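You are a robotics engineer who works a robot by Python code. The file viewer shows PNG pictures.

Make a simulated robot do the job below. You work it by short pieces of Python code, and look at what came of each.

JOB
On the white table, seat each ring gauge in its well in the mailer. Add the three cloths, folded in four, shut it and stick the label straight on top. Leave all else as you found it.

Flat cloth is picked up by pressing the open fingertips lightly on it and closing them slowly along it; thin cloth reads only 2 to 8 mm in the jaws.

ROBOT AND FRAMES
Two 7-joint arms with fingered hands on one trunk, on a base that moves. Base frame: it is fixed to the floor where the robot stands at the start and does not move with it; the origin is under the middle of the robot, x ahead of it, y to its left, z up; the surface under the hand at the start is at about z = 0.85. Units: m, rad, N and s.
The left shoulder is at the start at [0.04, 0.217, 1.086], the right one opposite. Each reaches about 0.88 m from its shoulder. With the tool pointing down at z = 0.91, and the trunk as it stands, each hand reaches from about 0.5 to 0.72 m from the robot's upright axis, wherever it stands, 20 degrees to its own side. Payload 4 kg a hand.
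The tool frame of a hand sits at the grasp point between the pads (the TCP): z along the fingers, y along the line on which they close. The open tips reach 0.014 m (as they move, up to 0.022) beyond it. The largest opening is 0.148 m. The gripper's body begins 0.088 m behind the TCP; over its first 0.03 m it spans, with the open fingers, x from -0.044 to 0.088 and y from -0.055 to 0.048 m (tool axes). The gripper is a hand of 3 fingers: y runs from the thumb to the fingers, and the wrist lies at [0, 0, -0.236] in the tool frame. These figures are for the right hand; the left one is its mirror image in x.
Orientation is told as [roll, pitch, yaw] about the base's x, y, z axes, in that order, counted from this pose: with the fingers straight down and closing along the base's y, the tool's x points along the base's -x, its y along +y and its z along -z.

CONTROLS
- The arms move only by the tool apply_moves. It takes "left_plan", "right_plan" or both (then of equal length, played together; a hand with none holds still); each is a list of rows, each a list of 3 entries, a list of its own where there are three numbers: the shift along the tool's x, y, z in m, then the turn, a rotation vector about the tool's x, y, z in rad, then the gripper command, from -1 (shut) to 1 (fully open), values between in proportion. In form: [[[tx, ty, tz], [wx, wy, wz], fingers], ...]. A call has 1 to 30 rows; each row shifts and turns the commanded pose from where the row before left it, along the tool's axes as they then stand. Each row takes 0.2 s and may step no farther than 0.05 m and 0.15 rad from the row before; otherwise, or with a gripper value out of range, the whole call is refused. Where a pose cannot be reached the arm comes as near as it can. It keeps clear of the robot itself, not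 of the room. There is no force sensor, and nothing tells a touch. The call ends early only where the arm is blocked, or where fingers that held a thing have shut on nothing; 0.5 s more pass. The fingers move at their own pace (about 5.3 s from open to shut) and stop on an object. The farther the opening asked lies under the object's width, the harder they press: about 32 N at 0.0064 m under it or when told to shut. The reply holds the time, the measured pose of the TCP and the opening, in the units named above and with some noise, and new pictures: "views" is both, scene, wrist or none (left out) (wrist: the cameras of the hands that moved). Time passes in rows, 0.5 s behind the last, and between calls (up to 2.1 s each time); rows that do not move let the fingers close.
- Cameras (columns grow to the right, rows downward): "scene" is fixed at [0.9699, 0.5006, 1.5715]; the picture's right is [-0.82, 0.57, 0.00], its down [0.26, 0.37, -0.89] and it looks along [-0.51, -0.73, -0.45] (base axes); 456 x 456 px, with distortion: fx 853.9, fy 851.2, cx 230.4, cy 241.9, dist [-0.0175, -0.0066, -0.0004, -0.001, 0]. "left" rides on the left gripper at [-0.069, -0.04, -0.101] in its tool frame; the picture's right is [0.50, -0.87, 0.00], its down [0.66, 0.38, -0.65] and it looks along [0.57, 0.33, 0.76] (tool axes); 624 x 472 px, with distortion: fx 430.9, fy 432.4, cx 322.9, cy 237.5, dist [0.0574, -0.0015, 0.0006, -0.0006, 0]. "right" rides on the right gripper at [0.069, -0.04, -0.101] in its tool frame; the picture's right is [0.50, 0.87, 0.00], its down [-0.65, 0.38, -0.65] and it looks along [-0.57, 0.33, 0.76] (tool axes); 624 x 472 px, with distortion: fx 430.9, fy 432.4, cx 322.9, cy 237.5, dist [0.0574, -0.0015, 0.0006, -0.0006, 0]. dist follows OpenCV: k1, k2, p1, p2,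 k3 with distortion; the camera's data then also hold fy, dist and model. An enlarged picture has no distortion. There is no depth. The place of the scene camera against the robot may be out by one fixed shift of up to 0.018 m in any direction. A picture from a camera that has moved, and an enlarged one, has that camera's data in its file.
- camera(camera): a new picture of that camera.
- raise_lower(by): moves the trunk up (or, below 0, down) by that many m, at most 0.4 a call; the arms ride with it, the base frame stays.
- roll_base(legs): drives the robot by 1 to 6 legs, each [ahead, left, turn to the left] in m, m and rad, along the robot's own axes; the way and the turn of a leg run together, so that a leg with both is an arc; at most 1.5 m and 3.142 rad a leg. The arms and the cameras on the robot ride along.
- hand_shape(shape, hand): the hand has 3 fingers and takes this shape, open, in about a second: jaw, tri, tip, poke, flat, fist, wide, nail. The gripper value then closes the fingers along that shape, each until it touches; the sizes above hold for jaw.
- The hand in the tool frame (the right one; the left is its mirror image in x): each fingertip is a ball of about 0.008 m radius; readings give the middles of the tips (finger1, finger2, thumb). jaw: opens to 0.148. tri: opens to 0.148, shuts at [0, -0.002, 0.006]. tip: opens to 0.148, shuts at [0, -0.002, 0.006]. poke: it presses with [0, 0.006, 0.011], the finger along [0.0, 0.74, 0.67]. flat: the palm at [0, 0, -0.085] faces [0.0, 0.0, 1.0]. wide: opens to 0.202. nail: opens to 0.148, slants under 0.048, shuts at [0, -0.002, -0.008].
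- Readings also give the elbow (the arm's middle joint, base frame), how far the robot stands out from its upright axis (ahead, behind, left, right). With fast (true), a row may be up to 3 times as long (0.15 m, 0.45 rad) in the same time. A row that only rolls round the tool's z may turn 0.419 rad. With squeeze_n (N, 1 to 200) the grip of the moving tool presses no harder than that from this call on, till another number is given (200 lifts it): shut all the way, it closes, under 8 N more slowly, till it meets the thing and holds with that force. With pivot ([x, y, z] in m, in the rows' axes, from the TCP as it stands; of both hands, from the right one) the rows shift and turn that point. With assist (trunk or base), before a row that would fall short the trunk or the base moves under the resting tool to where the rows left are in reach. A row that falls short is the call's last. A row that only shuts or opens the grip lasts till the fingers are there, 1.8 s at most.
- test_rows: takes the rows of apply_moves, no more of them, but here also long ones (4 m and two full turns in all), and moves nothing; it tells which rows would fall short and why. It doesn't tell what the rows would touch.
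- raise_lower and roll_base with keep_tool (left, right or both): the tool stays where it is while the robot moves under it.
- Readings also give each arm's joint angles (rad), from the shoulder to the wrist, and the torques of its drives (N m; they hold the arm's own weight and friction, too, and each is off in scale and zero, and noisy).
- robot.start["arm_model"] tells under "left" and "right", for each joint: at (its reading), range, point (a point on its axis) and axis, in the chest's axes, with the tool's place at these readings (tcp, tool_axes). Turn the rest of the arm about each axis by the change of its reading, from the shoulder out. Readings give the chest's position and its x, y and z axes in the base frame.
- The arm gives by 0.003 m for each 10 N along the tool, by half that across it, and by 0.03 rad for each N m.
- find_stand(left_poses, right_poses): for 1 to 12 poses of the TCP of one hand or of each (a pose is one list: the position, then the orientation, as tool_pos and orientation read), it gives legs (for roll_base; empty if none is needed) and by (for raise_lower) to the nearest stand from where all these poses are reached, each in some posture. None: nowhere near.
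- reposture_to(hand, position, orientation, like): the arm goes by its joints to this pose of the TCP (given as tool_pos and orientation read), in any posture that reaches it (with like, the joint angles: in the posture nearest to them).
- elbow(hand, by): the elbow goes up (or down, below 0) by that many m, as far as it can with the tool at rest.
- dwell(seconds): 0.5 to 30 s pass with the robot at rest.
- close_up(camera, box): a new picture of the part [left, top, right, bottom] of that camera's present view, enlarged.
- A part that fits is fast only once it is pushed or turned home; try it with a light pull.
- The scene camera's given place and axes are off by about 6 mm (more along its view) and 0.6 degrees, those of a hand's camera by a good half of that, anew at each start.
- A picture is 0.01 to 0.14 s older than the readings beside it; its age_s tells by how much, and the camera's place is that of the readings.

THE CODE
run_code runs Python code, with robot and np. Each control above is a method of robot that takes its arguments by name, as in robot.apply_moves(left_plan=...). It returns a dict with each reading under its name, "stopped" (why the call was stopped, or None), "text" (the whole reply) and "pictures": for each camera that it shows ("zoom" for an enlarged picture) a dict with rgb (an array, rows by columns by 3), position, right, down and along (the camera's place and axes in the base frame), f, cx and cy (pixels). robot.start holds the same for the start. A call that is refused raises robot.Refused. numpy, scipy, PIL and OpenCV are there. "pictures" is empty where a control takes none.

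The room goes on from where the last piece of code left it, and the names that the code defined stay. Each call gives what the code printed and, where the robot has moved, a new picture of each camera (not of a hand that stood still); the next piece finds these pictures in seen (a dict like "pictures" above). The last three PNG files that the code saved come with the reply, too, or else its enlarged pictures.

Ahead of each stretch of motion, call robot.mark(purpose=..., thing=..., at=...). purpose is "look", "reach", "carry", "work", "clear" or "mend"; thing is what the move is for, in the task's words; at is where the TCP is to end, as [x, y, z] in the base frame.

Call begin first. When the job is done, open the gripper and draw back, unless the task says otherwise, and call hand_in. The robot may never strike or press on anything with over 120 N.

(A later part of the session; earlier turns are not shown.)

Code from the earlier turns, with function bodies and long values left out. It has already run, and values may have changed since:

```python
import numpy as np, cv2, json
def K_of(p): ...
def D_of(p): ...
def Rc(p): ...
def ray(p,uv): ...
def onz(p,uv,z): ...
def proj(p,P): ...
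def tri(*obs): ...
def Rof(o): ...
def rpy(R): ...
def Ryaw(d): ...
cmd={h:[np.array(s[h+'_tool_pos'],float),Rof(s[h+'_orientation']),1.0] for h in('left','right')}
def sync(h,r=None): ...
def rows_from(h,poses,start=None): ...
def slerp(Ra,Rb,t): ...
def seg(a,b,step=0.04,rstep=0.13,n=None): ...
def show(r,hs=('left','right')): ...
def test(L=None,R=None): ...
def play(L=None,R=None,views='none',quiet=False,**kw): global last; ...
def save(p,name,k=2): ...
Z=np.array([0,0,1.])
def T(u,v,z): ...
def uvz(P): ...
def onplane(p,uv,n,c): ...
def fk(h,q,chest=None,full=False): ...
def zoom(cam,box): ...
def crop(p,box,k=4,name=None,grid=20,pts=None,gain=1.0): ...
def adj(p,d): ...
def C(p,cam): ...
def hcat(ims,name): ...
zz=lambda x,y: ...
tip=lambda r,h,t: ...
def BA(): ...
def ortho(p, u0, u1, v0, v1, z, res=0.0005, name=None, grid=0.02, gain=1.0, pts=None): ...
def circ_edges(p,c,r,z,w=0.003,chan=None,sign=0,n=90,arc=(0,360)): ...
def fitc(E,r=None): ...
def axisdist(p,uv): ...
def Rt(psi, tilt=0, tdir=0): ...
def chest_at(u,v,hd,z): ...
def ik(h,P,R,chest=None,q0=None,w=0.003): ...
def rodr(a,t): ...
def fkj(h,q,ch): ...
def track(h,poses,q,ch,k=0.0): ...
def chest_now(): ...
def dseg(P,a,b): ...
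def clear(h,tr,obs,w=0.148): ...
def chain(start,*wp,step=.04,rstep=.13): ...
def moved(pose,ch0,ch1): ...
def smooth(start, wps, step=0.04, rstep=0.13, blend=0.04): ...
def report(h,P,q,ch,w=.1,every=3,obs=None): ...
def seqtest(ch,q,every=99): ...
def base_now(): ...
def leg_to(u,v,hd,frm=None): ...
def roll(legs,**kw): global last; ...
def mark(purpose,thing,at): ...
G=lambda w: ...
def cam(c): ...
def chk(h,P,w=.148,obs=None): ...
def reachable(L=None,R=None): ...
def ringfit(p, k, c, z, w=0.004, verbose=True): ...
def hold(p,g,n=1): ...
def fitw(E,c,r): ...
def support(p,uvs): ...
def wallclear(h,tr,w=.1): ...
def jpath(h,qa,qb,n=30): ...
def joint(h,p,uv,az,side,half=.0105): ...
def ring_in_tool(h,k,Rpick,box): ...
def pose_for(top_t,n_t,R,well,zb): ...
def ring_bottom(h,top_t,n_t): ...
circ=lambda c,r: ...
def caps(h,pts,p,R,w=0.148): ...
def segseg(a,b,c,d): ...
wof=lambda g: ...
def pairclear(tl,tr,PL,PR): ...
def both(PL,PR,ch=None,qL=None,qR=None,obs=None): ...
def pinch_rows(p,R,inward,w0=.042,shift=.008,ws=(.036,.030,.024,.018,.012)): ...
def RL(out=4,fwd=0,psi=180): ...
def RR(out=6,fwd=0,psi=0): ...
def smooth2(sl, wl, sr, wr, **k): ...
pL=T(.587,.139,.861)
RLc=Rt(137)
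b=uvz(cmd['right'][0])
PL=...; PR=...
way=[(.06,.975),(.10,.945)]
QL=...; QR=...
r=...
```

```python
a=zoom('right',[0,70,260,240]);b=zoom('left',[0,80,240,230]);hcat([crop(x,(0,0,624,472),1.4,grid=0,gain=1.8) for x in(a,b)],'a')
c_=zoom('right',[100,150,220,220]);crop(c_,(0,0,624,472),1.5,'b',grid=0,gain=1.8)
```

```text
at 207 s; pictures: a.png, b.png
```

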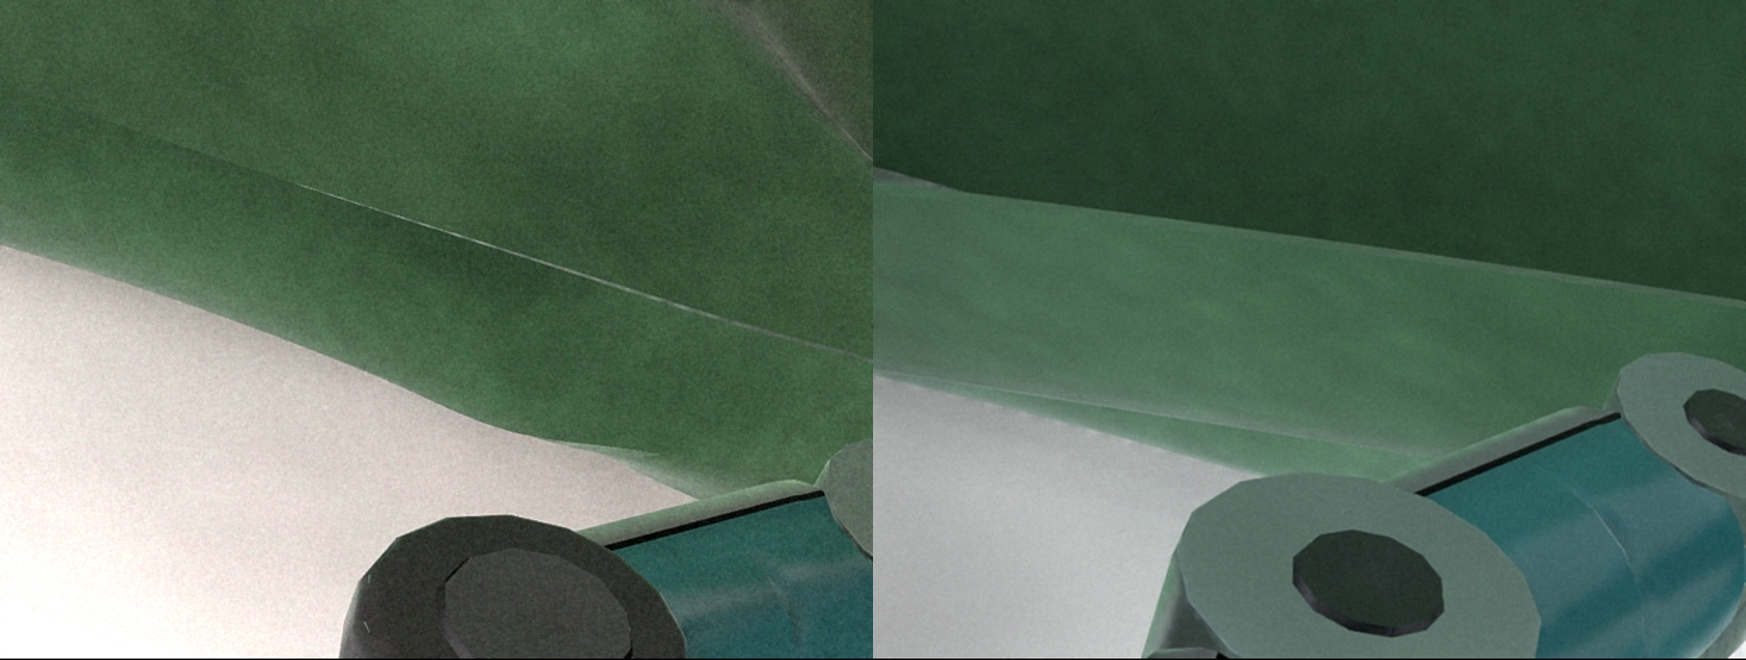

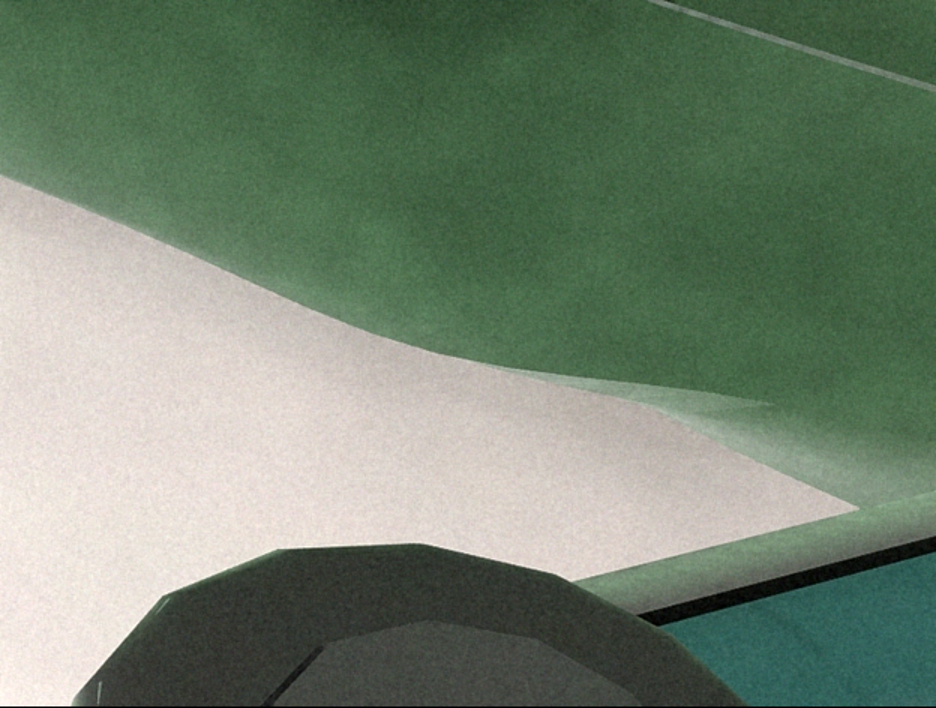

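```python
mark('mend','green cloth',T(.31,.25,1.05))
way=[(.085,1.0),(.09,1.10),(.10,1.20)]
PL,PR=smooth2(cmd['left'],[(T(.618,v,z),Rt(135),-1) for v,z in way],cmd['right'],[(T(.417,v,z+.002),Rt(85),-1) for v,z in way],step=.025,blend=.02)
tl,tr=both(PL,PR)
# look ahead from the next stand
ch2=chest_at(-.03,.13,0,1.286);sl=moved(PL[-1],chest_now(),ch2);sr=moved(PR[-1],chest_now(),ch2)
def pairway(c,ang,span,z,psl,psr):
    d=np.array([np.cos(np.radians(ang)),np.sin(np.radians(ang))])*span/2
    return (T(c[0]+d[0],c[1]+d[1],z),Rt(psl),-1),(T(c[0]-d[0],c[1]-d[1],z+.002),Rt(psr),-1)
W=[pairway((.44,.2),30,.2,1.2,155,115),pairway((.38,.165),60,.2,1.2,173,145),pairway((.305,.148),90,.2,1.19,185,170),pairway((.305,.148),90,.2,1.04,185,170),pairway((.42,.148),90,.2,.99,190,170),pairway((.60,.148),90,.2,.97,190,170),pairway((.42,.148),90,.2,.88,190,170)]
QL,QR=smooth2(sl,[w[0] for w in W],sr,[w[1] for w in W],step=.03,blend=.01)
both(QL,QR,ch=ch2,qL=tl[-1][0],qR=tr[-1][0])
r=play(PL,PR,views='both')
a=zoom('left',[150,0,450,200]);b=zoom('right',[150,0,450,200]);hcat([crop(x,(0,0,624,472),1.4,grid=0,gain=1.6) for x in(a,b)],'a')
```

```text
left rows 12 err 0.0 box (0.085, 'prox', 3) wall (0.238, 'prox', 0) q [ 1.84  0.27 -1.58  1.12 -2.12  2.17  0.9 ] elb [0.42 0.29 1.38]
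right rows 12 err 0.0 box (0.094, 'elbow', 0) wall (0.409, 'elbow', 3) q [ 1.91 -0.01 -1.49  1.63 -1.88  1.99  1.09] elb [ 0.41 -0.18  1.41]
pair (0.059, 'fore1', 'wrist', 11)
left rows 39 err 0.0001 box (0.246, 'palm', 29) wall (0.248, 'prox', 29) q [ 1.07  0.51 -1.42  1.77 -2.62  1.89  2.37] elb [0.3  0.5  1.13]
right rows 39 err 0.0002 box (0.046, 'palm', 29) wall (0.219, 'cam', 29) q [ 1.41  0.4  -1.92  1.73 -2.19  1.42 -0.4 ] elb [ 0.35 -0.2   1.22]
pair (0.074, 'fore1', 'wrist', 0)
t 211.0 stopped None
left [0.6136, -0.1205, 1.2009] [  0.2   0.  114.8] w 0.0049 err [-0.0007  0.0001  0.0009] q [1.847, 0.283, -1.569, 1.141, -2.124, 2.176, 0.906]
right [0.4261, -0.0508, 1.2028] [-0.1  0.  64.7] w 0.0014 err [0.0003 0.0001 0.0008] q [1.92, -0.017, -1.478, 1.63, -1.883, 1.998, 1.096]
at 213 s; pictures: scene, right, left, a.png
```

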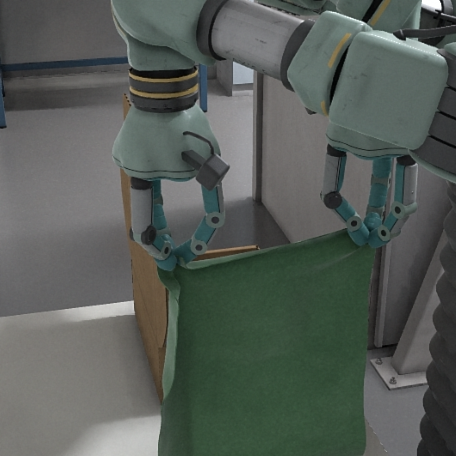

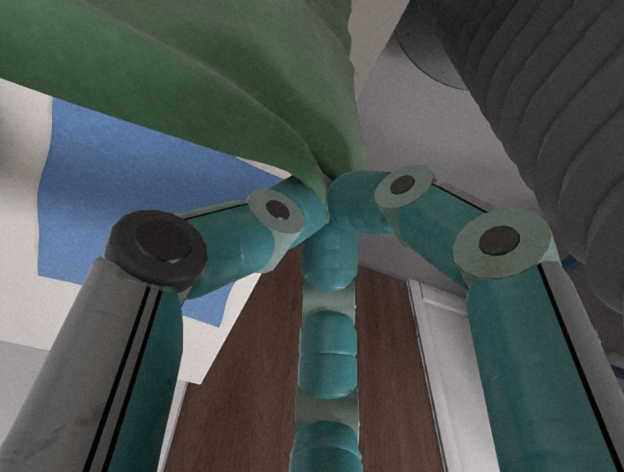

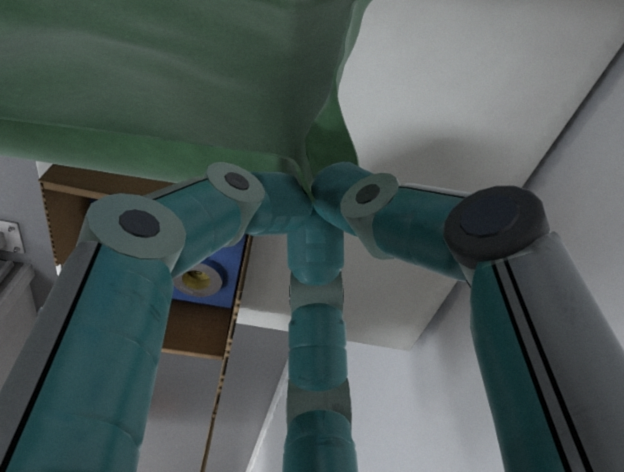

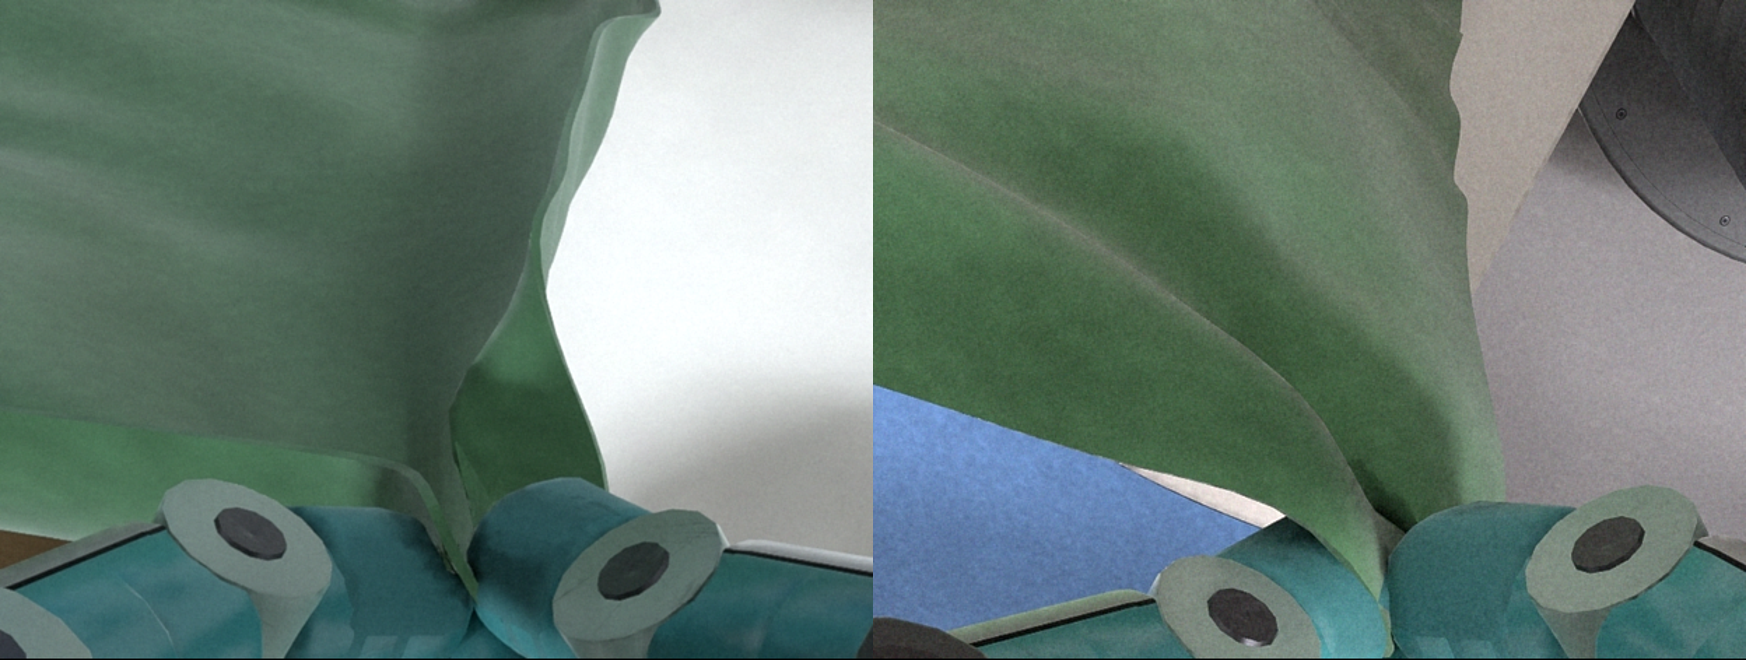

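```python
mark('work','green cloth',T(.618,.17,.875))
def way2(way,uL=.618,uR=.416,psl=135,psr=85,sl=None,sr=None,**k):
    return smooth2(sl or cmd['left'],[(T(uL,v,z),Rt(psl),-1) for v,z in way],sr or cmd['right'],[(T(uR,v,z+.002),Rt(psr),-1) for v,z in way],**k)
A=way2([(.20,1.195),(.228,1.178)],step=.025,blend=.02)
B=way2([(.20,1.156),(.165,1.138),(.10,1.073),(.036,.995)],sl=A[0][-1],sr=A[1][-1],step=.016,blend=.015)
Cc=way2([(.06,.978),(.11,.945),(.155,.905)],sl=B[0][-1],sr=B[1][-1],step=.016,blend=.015)
PL=A[0]+[A[0][-1]]*2+B[0]+Cc[0];PR=A[1]+[A[1][-1]]*2+B[1]+Cc[1]
both(PL,PR)
if reachable(PL,PR):
    k=len(A[0]);play(A[0],A[1],quiet=True)
    r=play(B[0]+Cc[0],B[1]+Cc[1],views='both');pl=C(r['pictures']['left'],'left');pr=C(r['pictures']['right'],'right')
    hcat([ortho(pl,.33,.70,-.02,.28,.853,res=.0005,gain=1.5),ortho(pr,.33,.70,-.02,.28,.853,res=.0005,gain=1.3)],'a')
```

```text
left rows 39 err 0.0002 box (0.037, 'palm', 27) wall (0.24, 'prox', 38) q [ 1.3   0.39 -1.54  1.18 -2.29  1.69  1.08] elb [0.41 0.33 1.19]
right rows 39 err 0.0137 box (0.099, 'elbow', 32) wall (0.409, 'elbow', 30) q [ 1.45 -0.21 -1.91  1.45 -2.09  1.48  1.35] elb [ 0.42 -0.11  1.23]
pair (0.034, 'fore1', 'wrist', 5)
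t 224.0 stopped None
left [0.6318, -0.069, 0.9059] [  0.2   0.  114.8] w 0.0052 err [-0.0016  0.      0.0009] q [1.309, 0.405, -1.555, 1.216, -2.279, 1.682, 1.107]
right [0.445, 0.0002, 0.9083] [-0.1  0.1 64.6] w 0.0014 err [ 0.0011 -0.0008  0.0013] q [1.375, -0.187, -1.806, 1.464, -2.238, 1.623, 1.293]
at 225 s; pictures: scene, right, left, a.png
```

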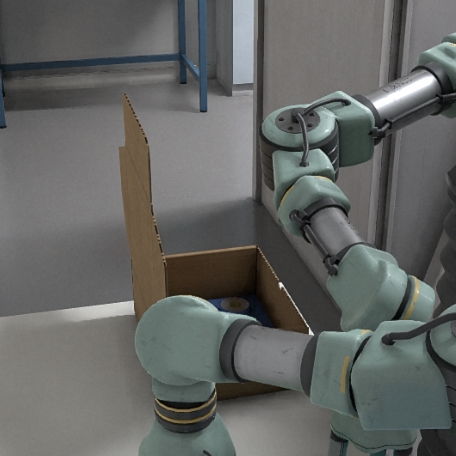

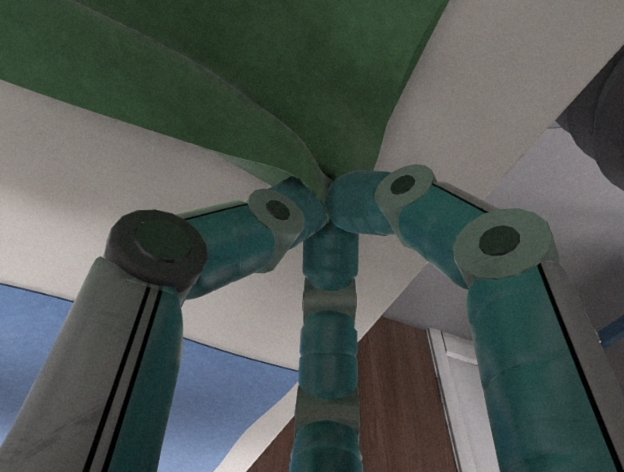

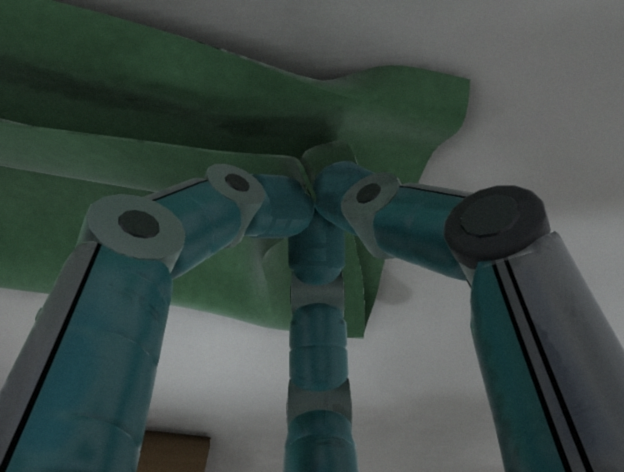

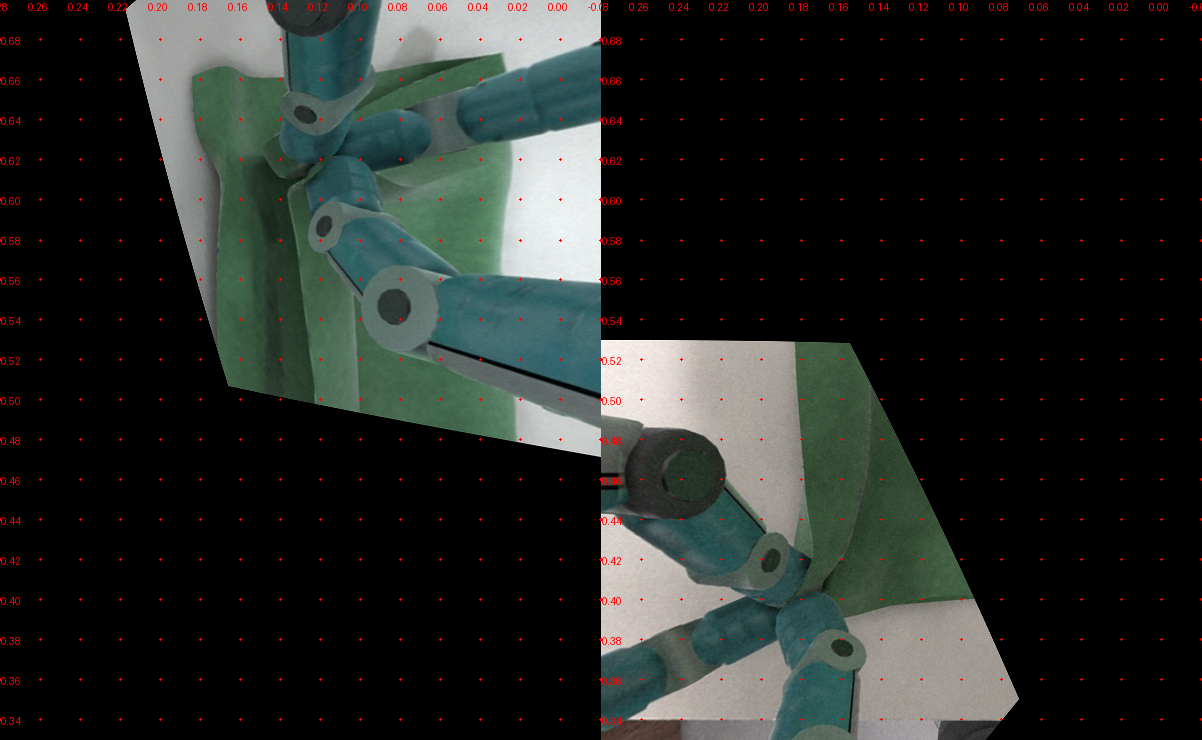

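```python
PL,PR=way2([(.152,.89),(.149,.872)],uL=.621,uR=.414,step=.012,blend=.005)
r=play(PL,PR)
mark('clear','green cloth',T(.52,.2,1.0))
a=cmd['left'][0];b=cmd['right'][0];g=G(.04)
PL=hold(cmd['left'],g,1)+smooth(cmd['left'],[(a+.05*Z,Rt(135),g),(T(.58,.18,.99),Rt(145),G(.05)),(T(.54,.21,1.02),Rt(160),G(.05))],step=.03)
PR=hold(cmd['right'],g,1)+smooth(cmd['right'],[(b+.05*Z,Rt(80),g),(T(.43,.07,.99),Rt(50),G(.05)),(T(.47,.0,1.02),Rt(25),G(.05))],step=.03)
both(PL,PR)
r=play(PL,PR,views='both');pl=C(r['pictures']['left'],'left');pr=C(r['pictures']['right'],'right')
hcat([ortho(pl,.35,.70,-.02,.24,.854,res=.0004,gain=1.5),ortho(pr,.35,.70,-.02,.24,.854,res=.0004,gain=1.3)],'a')
```

```text
t 229.2 stopped None
left [0.6328, -0.0759, 0.8748] [  0.2   0.  114.7] w 0.0052 err [-0.0013 -0.0002  0.0028] q [1.257, 0.361, -1.553, 1.126, -2.285, 1.623, 1.091]
right [0.4411, -0.0042, 0.8757] [-0.3  0.  64.7] w 0.0014 err [ 0.0011 -0.0003  0.0017] q [1.314, -0.182, -1.843, 1.436, -2.274, 1.574, 1.3]
left rows 9 err 0.0 box (0.144, 'wrist', 0) wall (0.237, 'prox', 1) q [ 1.45  0.69 -1.48  1.72 -2.3   1.95  1.61] elb [0.37 0.43 1.25]
right rows 12 err 0.0001 box (0.083, 'fore1', 10) wall (0.392, 'wrist', 11) q [ 1.5   0.26 -1.57  1.79 -2.26  1.9   2.05] elb [ 0.43 -0.28  1.26]
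pair (0.046, 'fore1', 'wrist', 0)
t 233.2 stopped None
left [0.5789, 0.0094, 1.02] [  0.    0.  139.5] w 0.049 err [-0.0004 -0.0002  0.    ] q [1.433, 0.703, -1.454, 1.74, -2.321, 1.972, 1.602]
right [0.4408, -0.1637, 1.0198] [ 0.1 -0.2  4.7] w 0.0513 err [-0.     -0.0006 -0.0002] q [1.489, 0.258, -1.559, 1.81, -2.279, 1.922, 2.061]
at 233 s; pictures: scene, right, left, a.png
```

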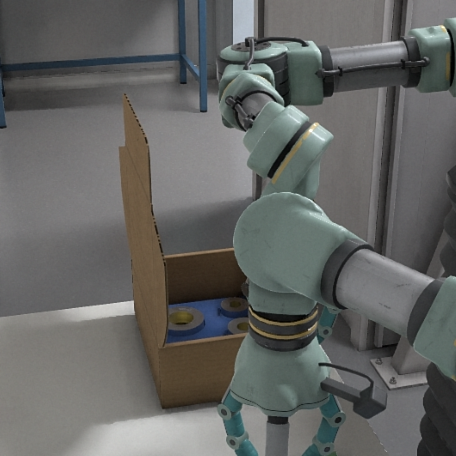

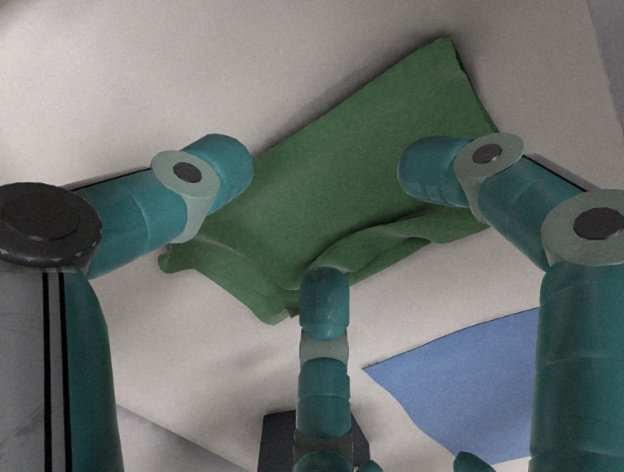

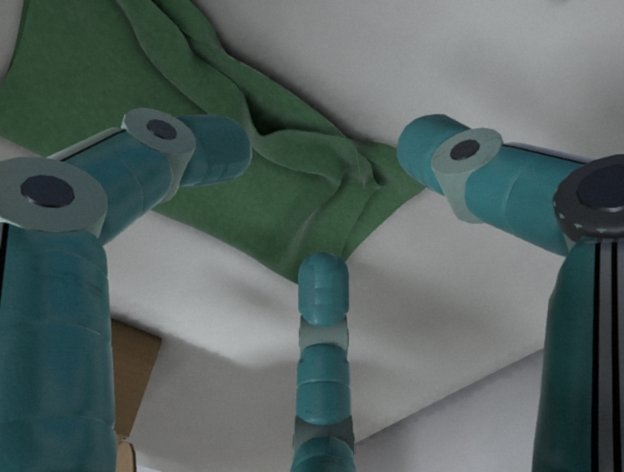

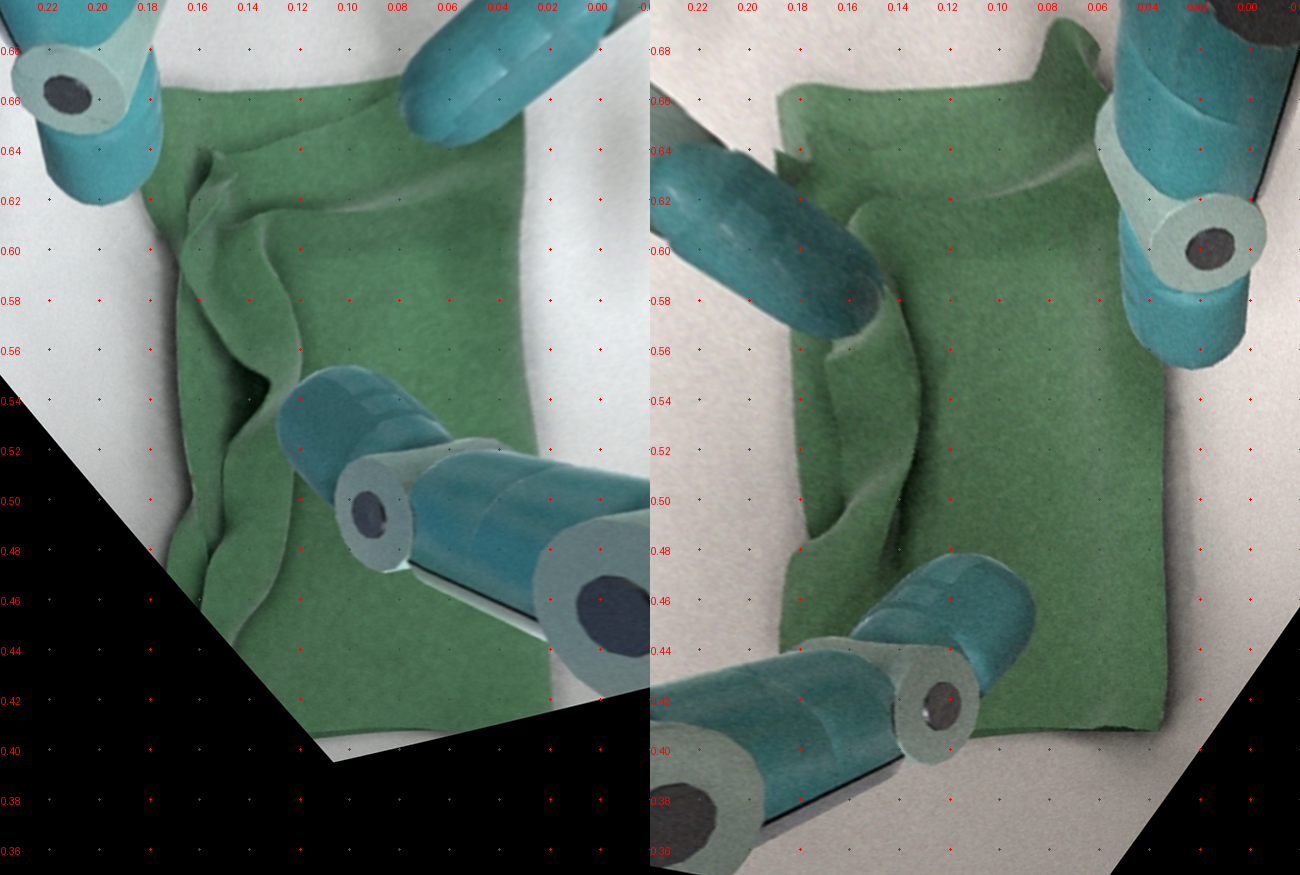

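```python
g=G(.048);pL=T(.532,.153,.862);pR=T(.532,.040,.8628)
mark('reach','green cloth',pL)
PL,PR=smooth2(cmd['left'],[(T(.532,.165,.94),RL(4,0,175),g),(pL+.03*Z,RL(),g),(pL+.012*Z,RL(),g)],cmd['right'],[(T(.525,.03,.94),RR(6,0,5),g),(pR+.03*Z,RR(),g),(pR+.012*Z,RR(),g)],step=.03,blend=.015)
PL+=[(pL+.005*Z,RL(),g),(pL,RL(),g)];PR+=[(pR+.005*Z,RR(),g),(pR,RR(),g)]
both(PL,PR)
r=play(PL,PR,views='wrist');hcat([crop(r['pictures'][h],(0,0,624,472),1.4,grid=0,gain=1.7) for h in('left','right')],'a')
r=play([(pL,RL(),-1.)]*3,[(pR,RR(),-1.)]*3,views='wrist');print(r['left_fingertips'],r['right_fingertips'])
a=zoom('left',[200,90,450,280]);b=zoom('right',[200,110,450,300]);hcat([crop(x,(0,0,624,472),1.3,grid=0,gain=1.9) for x in(a,b)],'b')
```

```text
left rows 9 err 0.0001 box (0.172, 'wrist', 6) wall (0.316, 'prox', 8) q [ 1.06  0.55 -1.38  1.57 -2.49  1.72  2.04] elb [0.36 0.39 1.13]
right rows 9 err 0.0001 box (0.036, 'wrist', 6) wall (0.316, 'prox', 8) q [ 1.15  0.13 -1.51  1.31 -2.43  1.64  2.26] elb [ 0.4  -0.23  1.14]
pair (0.034, 'palm', 'palm', 6)
t 235.5 stopped None
left [0.5515, -0.0411, 0.8667] [  3.8   0.2 159.8] w 0.0481 err [-0.0005 -0.      0.0047] q [1.068, 0.56, -1.375, 1.593, -2.496, 1.733, 2.047]
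right [0.5124, -0.1483, 0.8674] [  5.5  -0.1 -20.5] w 0.0481 err [-0.0004 -0.0012  0.0046] q [1.161, 0.126, -1.518, 1.325, -2.433, 1.653, 2.276]
t 238.5 stopped None
left [0.5515, -0.0418, 0.8639] [  4.1   0.  159.7] w 0.0096 err [-0.0005 -0.0007  0.0019] q [1.063, 0.56, -1.372, 1.593, -2.492, 1.726, 2.047]
right [0.5135, -0.1464, 0.8653] [  6.1  -0.1 -20.3] w 0.0 err [0.0007 0.0007 0.0025] q [1.154, 0.129, -1.513, 1.328, -2.433, 1.644, 2.276]
[[-0.0113, 0.0097, 0.003], [0.0121, 0.0094, 0.0019], [0.0001, -0.0006, 0.004]] [[0.0083, 0.0043, 0.0043], [-0.0067, 0.0069, 0.0043], [0.0, -0.0011, 0.0051]]
at 239 s; pictures: scene, right, left, a.png, b.png
```

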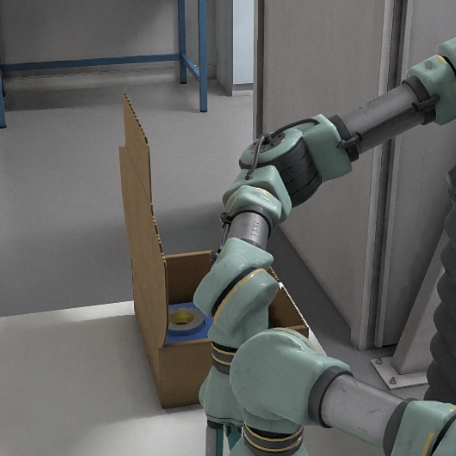

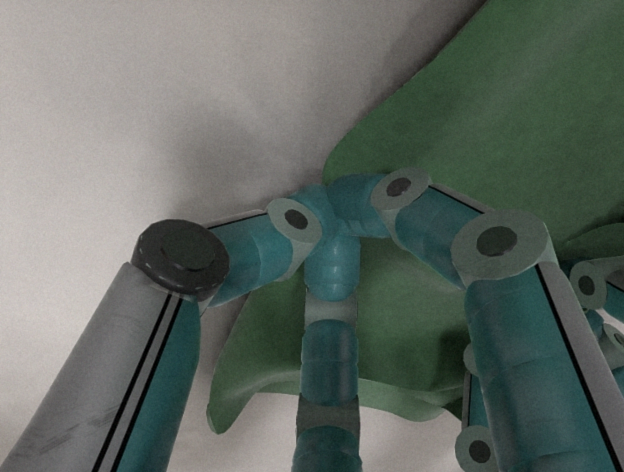

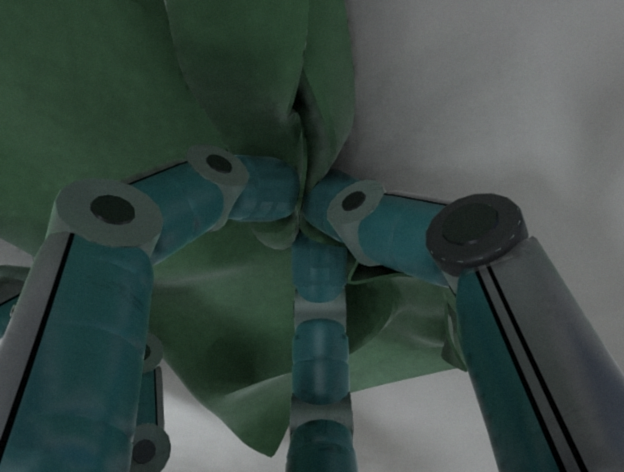

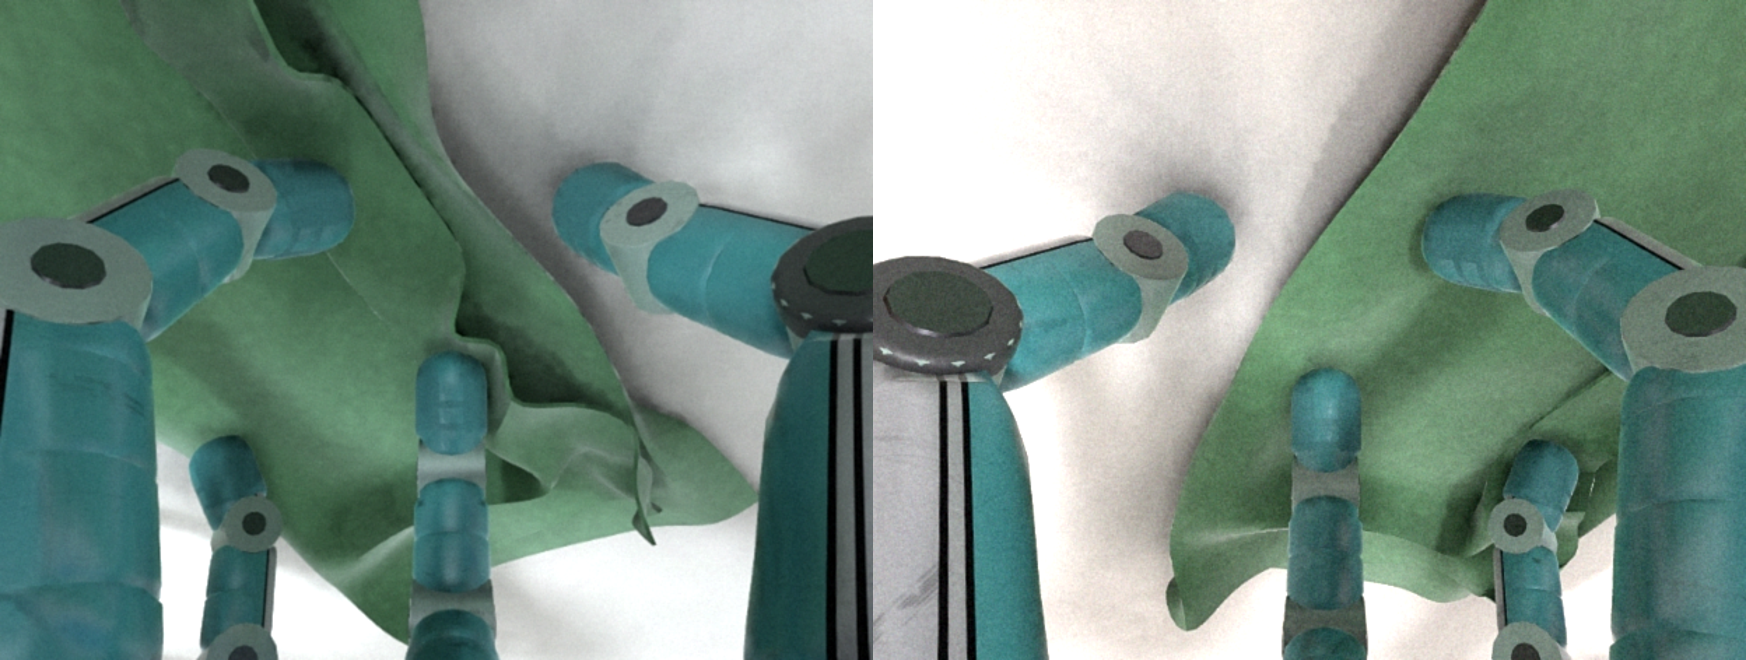

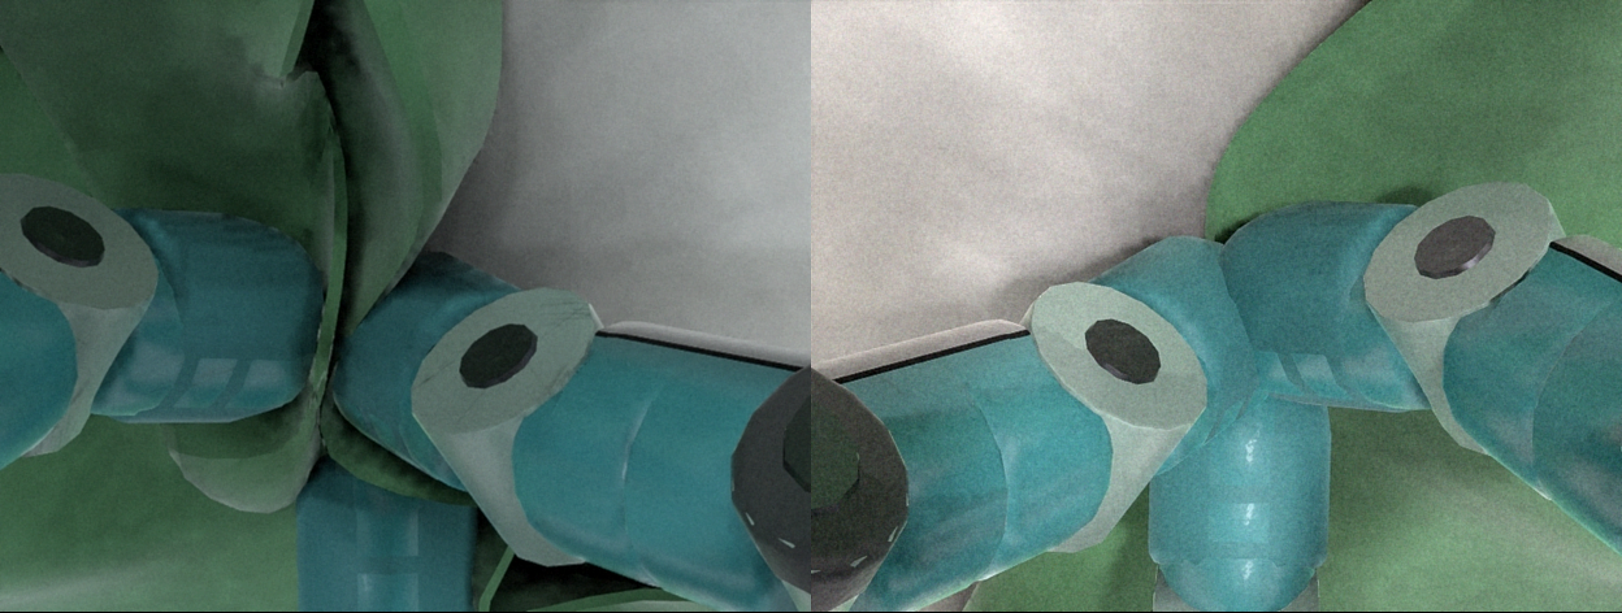

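```python
mark('work','green cloth',T(.47,.06,1.10))
a=cmd['left'][0];b=cmd['right'][0];zs=(.006,.014,.026,.04)
r=play([(a+Z*z,RL(),-1.0) for z in zs],[(b+Z*z,RR(),-1.0) for z in zs],views='both');print(r['left_fingertips'],r['right_fingertips'])
hcat([crop(r['pictures'][h],(0,0,624,472),1.4,grid=0,gain=1.6) for h in('left','right')],'a')
a=zoom('scene',[150,380,330,456])
```

```text
t 239.9 stopped None
left [0.5516, -0.0416, 0.9025] [  4.   -0.1 159.7] w 0.0093 err [-0.0004 -0.0005  0.0005] q [1.133, 0.581, -1.368, 1.66, -2.47, 1.805, 2.054]
right [0.5127, -0.1472, 0.903] [  5.9   0.1 -20.4] w 0.0 err [-0.0001 -0.0001  0.0002] q [1.22, 0.147, -1.504, 1.401, -2.409, 1.714, 2.292]
[[-0.0113, 0.0097, 0.003], [0.0121, 0.0094, 0.0019], [0.0001, -0.0006, 0.004]] [[0.0061, 0.0045, 0.0035], [-0.0067, 0.0069, 0.0043], [0.0, -0.0011, 0.0051]]
at 240 s; pictures: scene, right, left, a.png
```

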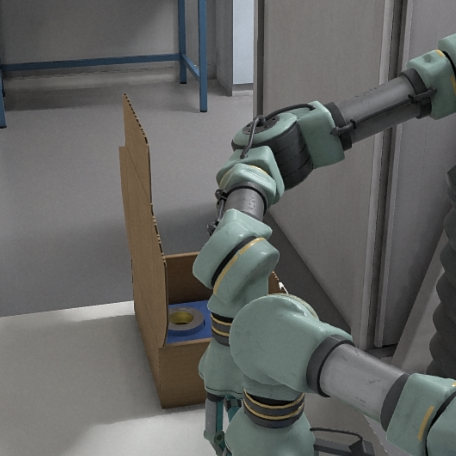

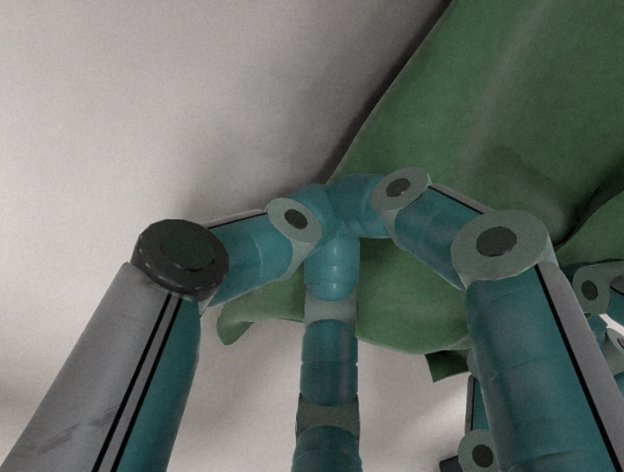

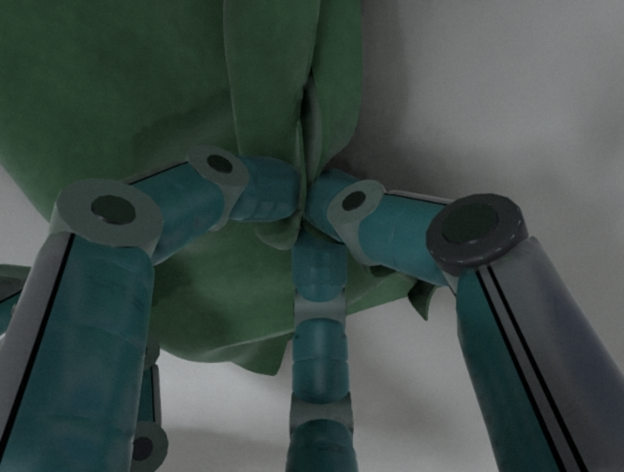

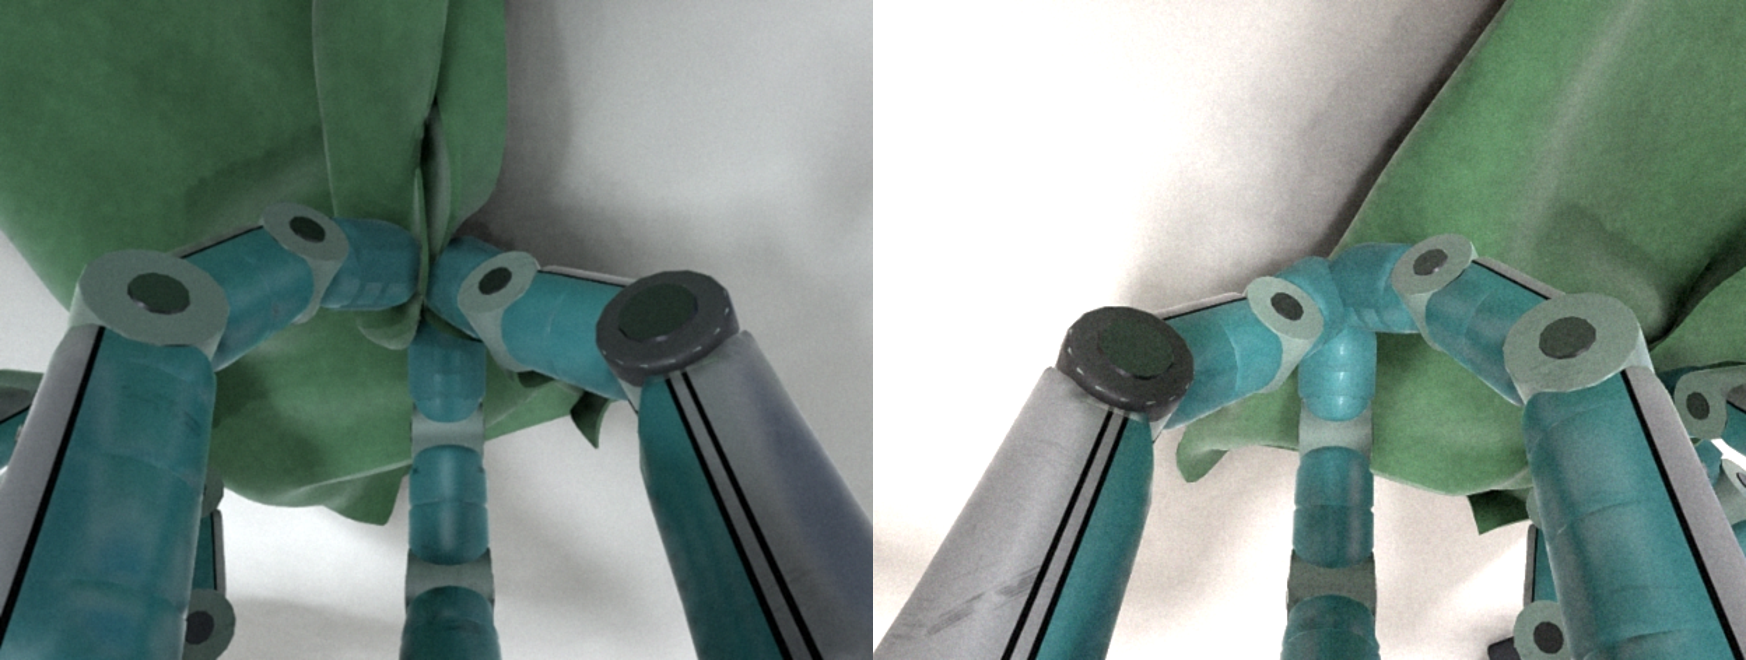

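```python
pl=C(cam('left'),'left');pr=C(cam('right'),'right')
a=zoom('scene',[170,400,290,456]);b=zoom('right',[250,100,410,220]);c_=zoom('left',[0,130,220,400])
hcat([crop(a,(0,100,456,360),1.5,grid=0,gain=1.5),crop(b,(0,0,624,472),1.1,grid=0,gain=1.6)],'a');crop(c_,(0,0,624,472),1.5,'b',grid=0,gain=2)
for z in(.858,.885):print(z,uvz(onz(pr,[(332,178),(355,140),(400,65),(450,5)],z)).round(3).tolist(),uvz(onz(pl,[(0,150),(50,218)],z)).round(3).tolist())
```

```text
0.858 [[0.542, 0.055, 0.858], [0.523, 0.053, 0.858], [0.492, 0.051, 0.858], [0.471, 0.054, 0.858]] [[0.478, 0.031, 0.858], [0.511, 0.017, 0.858]]
0.885 [[0.526, 0.042, 0.885], [0.511, 0.041, 0.885], [0.486, 0.039, 0.885], [0.469, 0.041, 0.885]] [[0.476, 0.062, 0.885], [0.502, 0.051, 0.885]]
at 240 s; pictures: a.png, b.png
```

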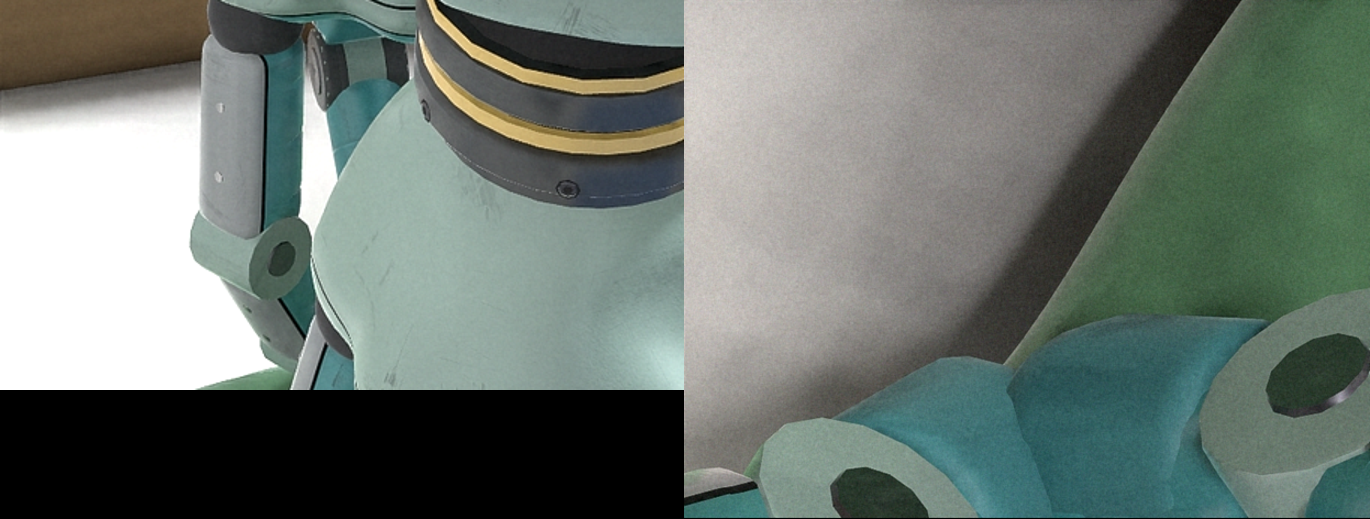

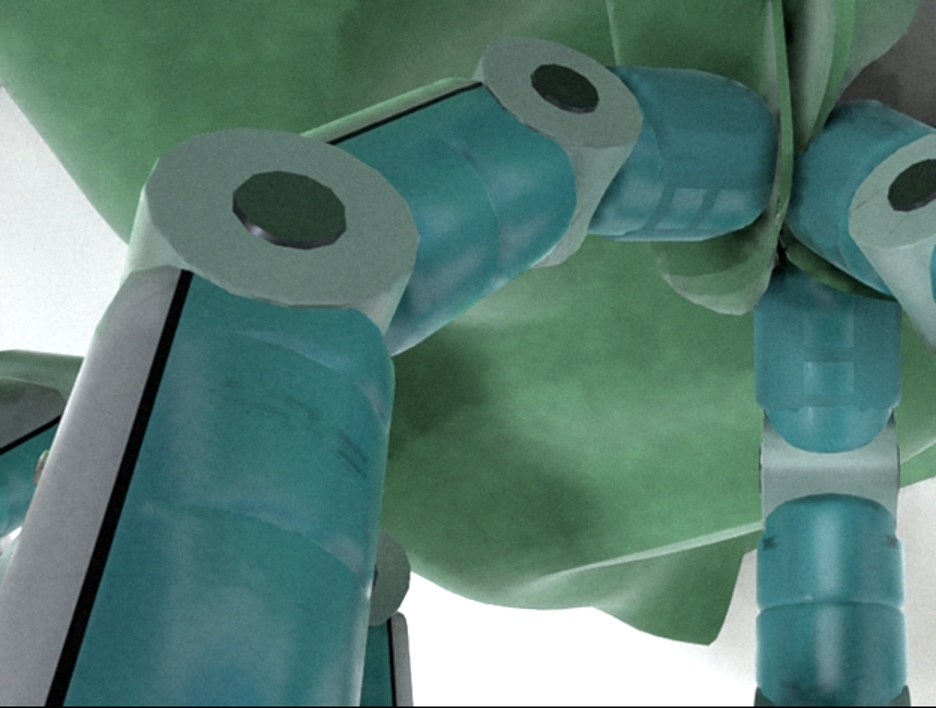

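```python
PL,PR=smooth2(cmd['left'],[(T(.525,.153,.97),RL(5),-1),(T(.49,.15,1.05),RL(5),-1),(T(.42,.13,1.105),RL(5),-1)],cmd['right'],[(T(.525,.041,.97),RR(5),-1),(T(.49,.038,1.05),RR(5),-1),(T(.42,.018,1.105),RR(5),-1)],step=.02,blend=.02)
both(PL,PR);mark('carry','green cloth',T(.555,-.195,.903))
if reachable(PL,PR):
    r=play(PL,PR,views='both');a=zoom('scene',[220,260,456,456])
```

```text
left rows 15 err 0.0001 box (0.169, 'palm', 0) wall (0.317, 'prox', 0) q [ 1.45  0.63 -1.22  2.18 -2.28  2.22  2.32] elb [0.38 0.42 1.26]
right rows 15 err 0.0001 box (0.045, 'wrist', 0) wall (0.317, 'prox', 0) q [ 1.53  0.25 -1.34  1.98 -2.25  2.1   2.57] elb [ 0.43 -0.28  1.28]
pair (0.033, 'palm', 'palm', 4)
t 243.4 stopped None
left [0.4385, -0.024, 1.1054] [  5.1  -0.2 159.7] w 0.0093 err [-0.0005 -0.0002  0.0004] q [1.45, 0.641, -1.21, 2.19, -2.267, 2.218, 2.332]
right [0.3996, -0.13, 1.1047] [  4.9  -0.1 -20.4] w 0.0 err [-0.0006 -0.0012 -0.0003] q [1.536, 0.25, -1.344, 1.986, -2.25, 2.1, 2.587]
at 244 s; pictures: scene, right, left, 259_zoom.png
```

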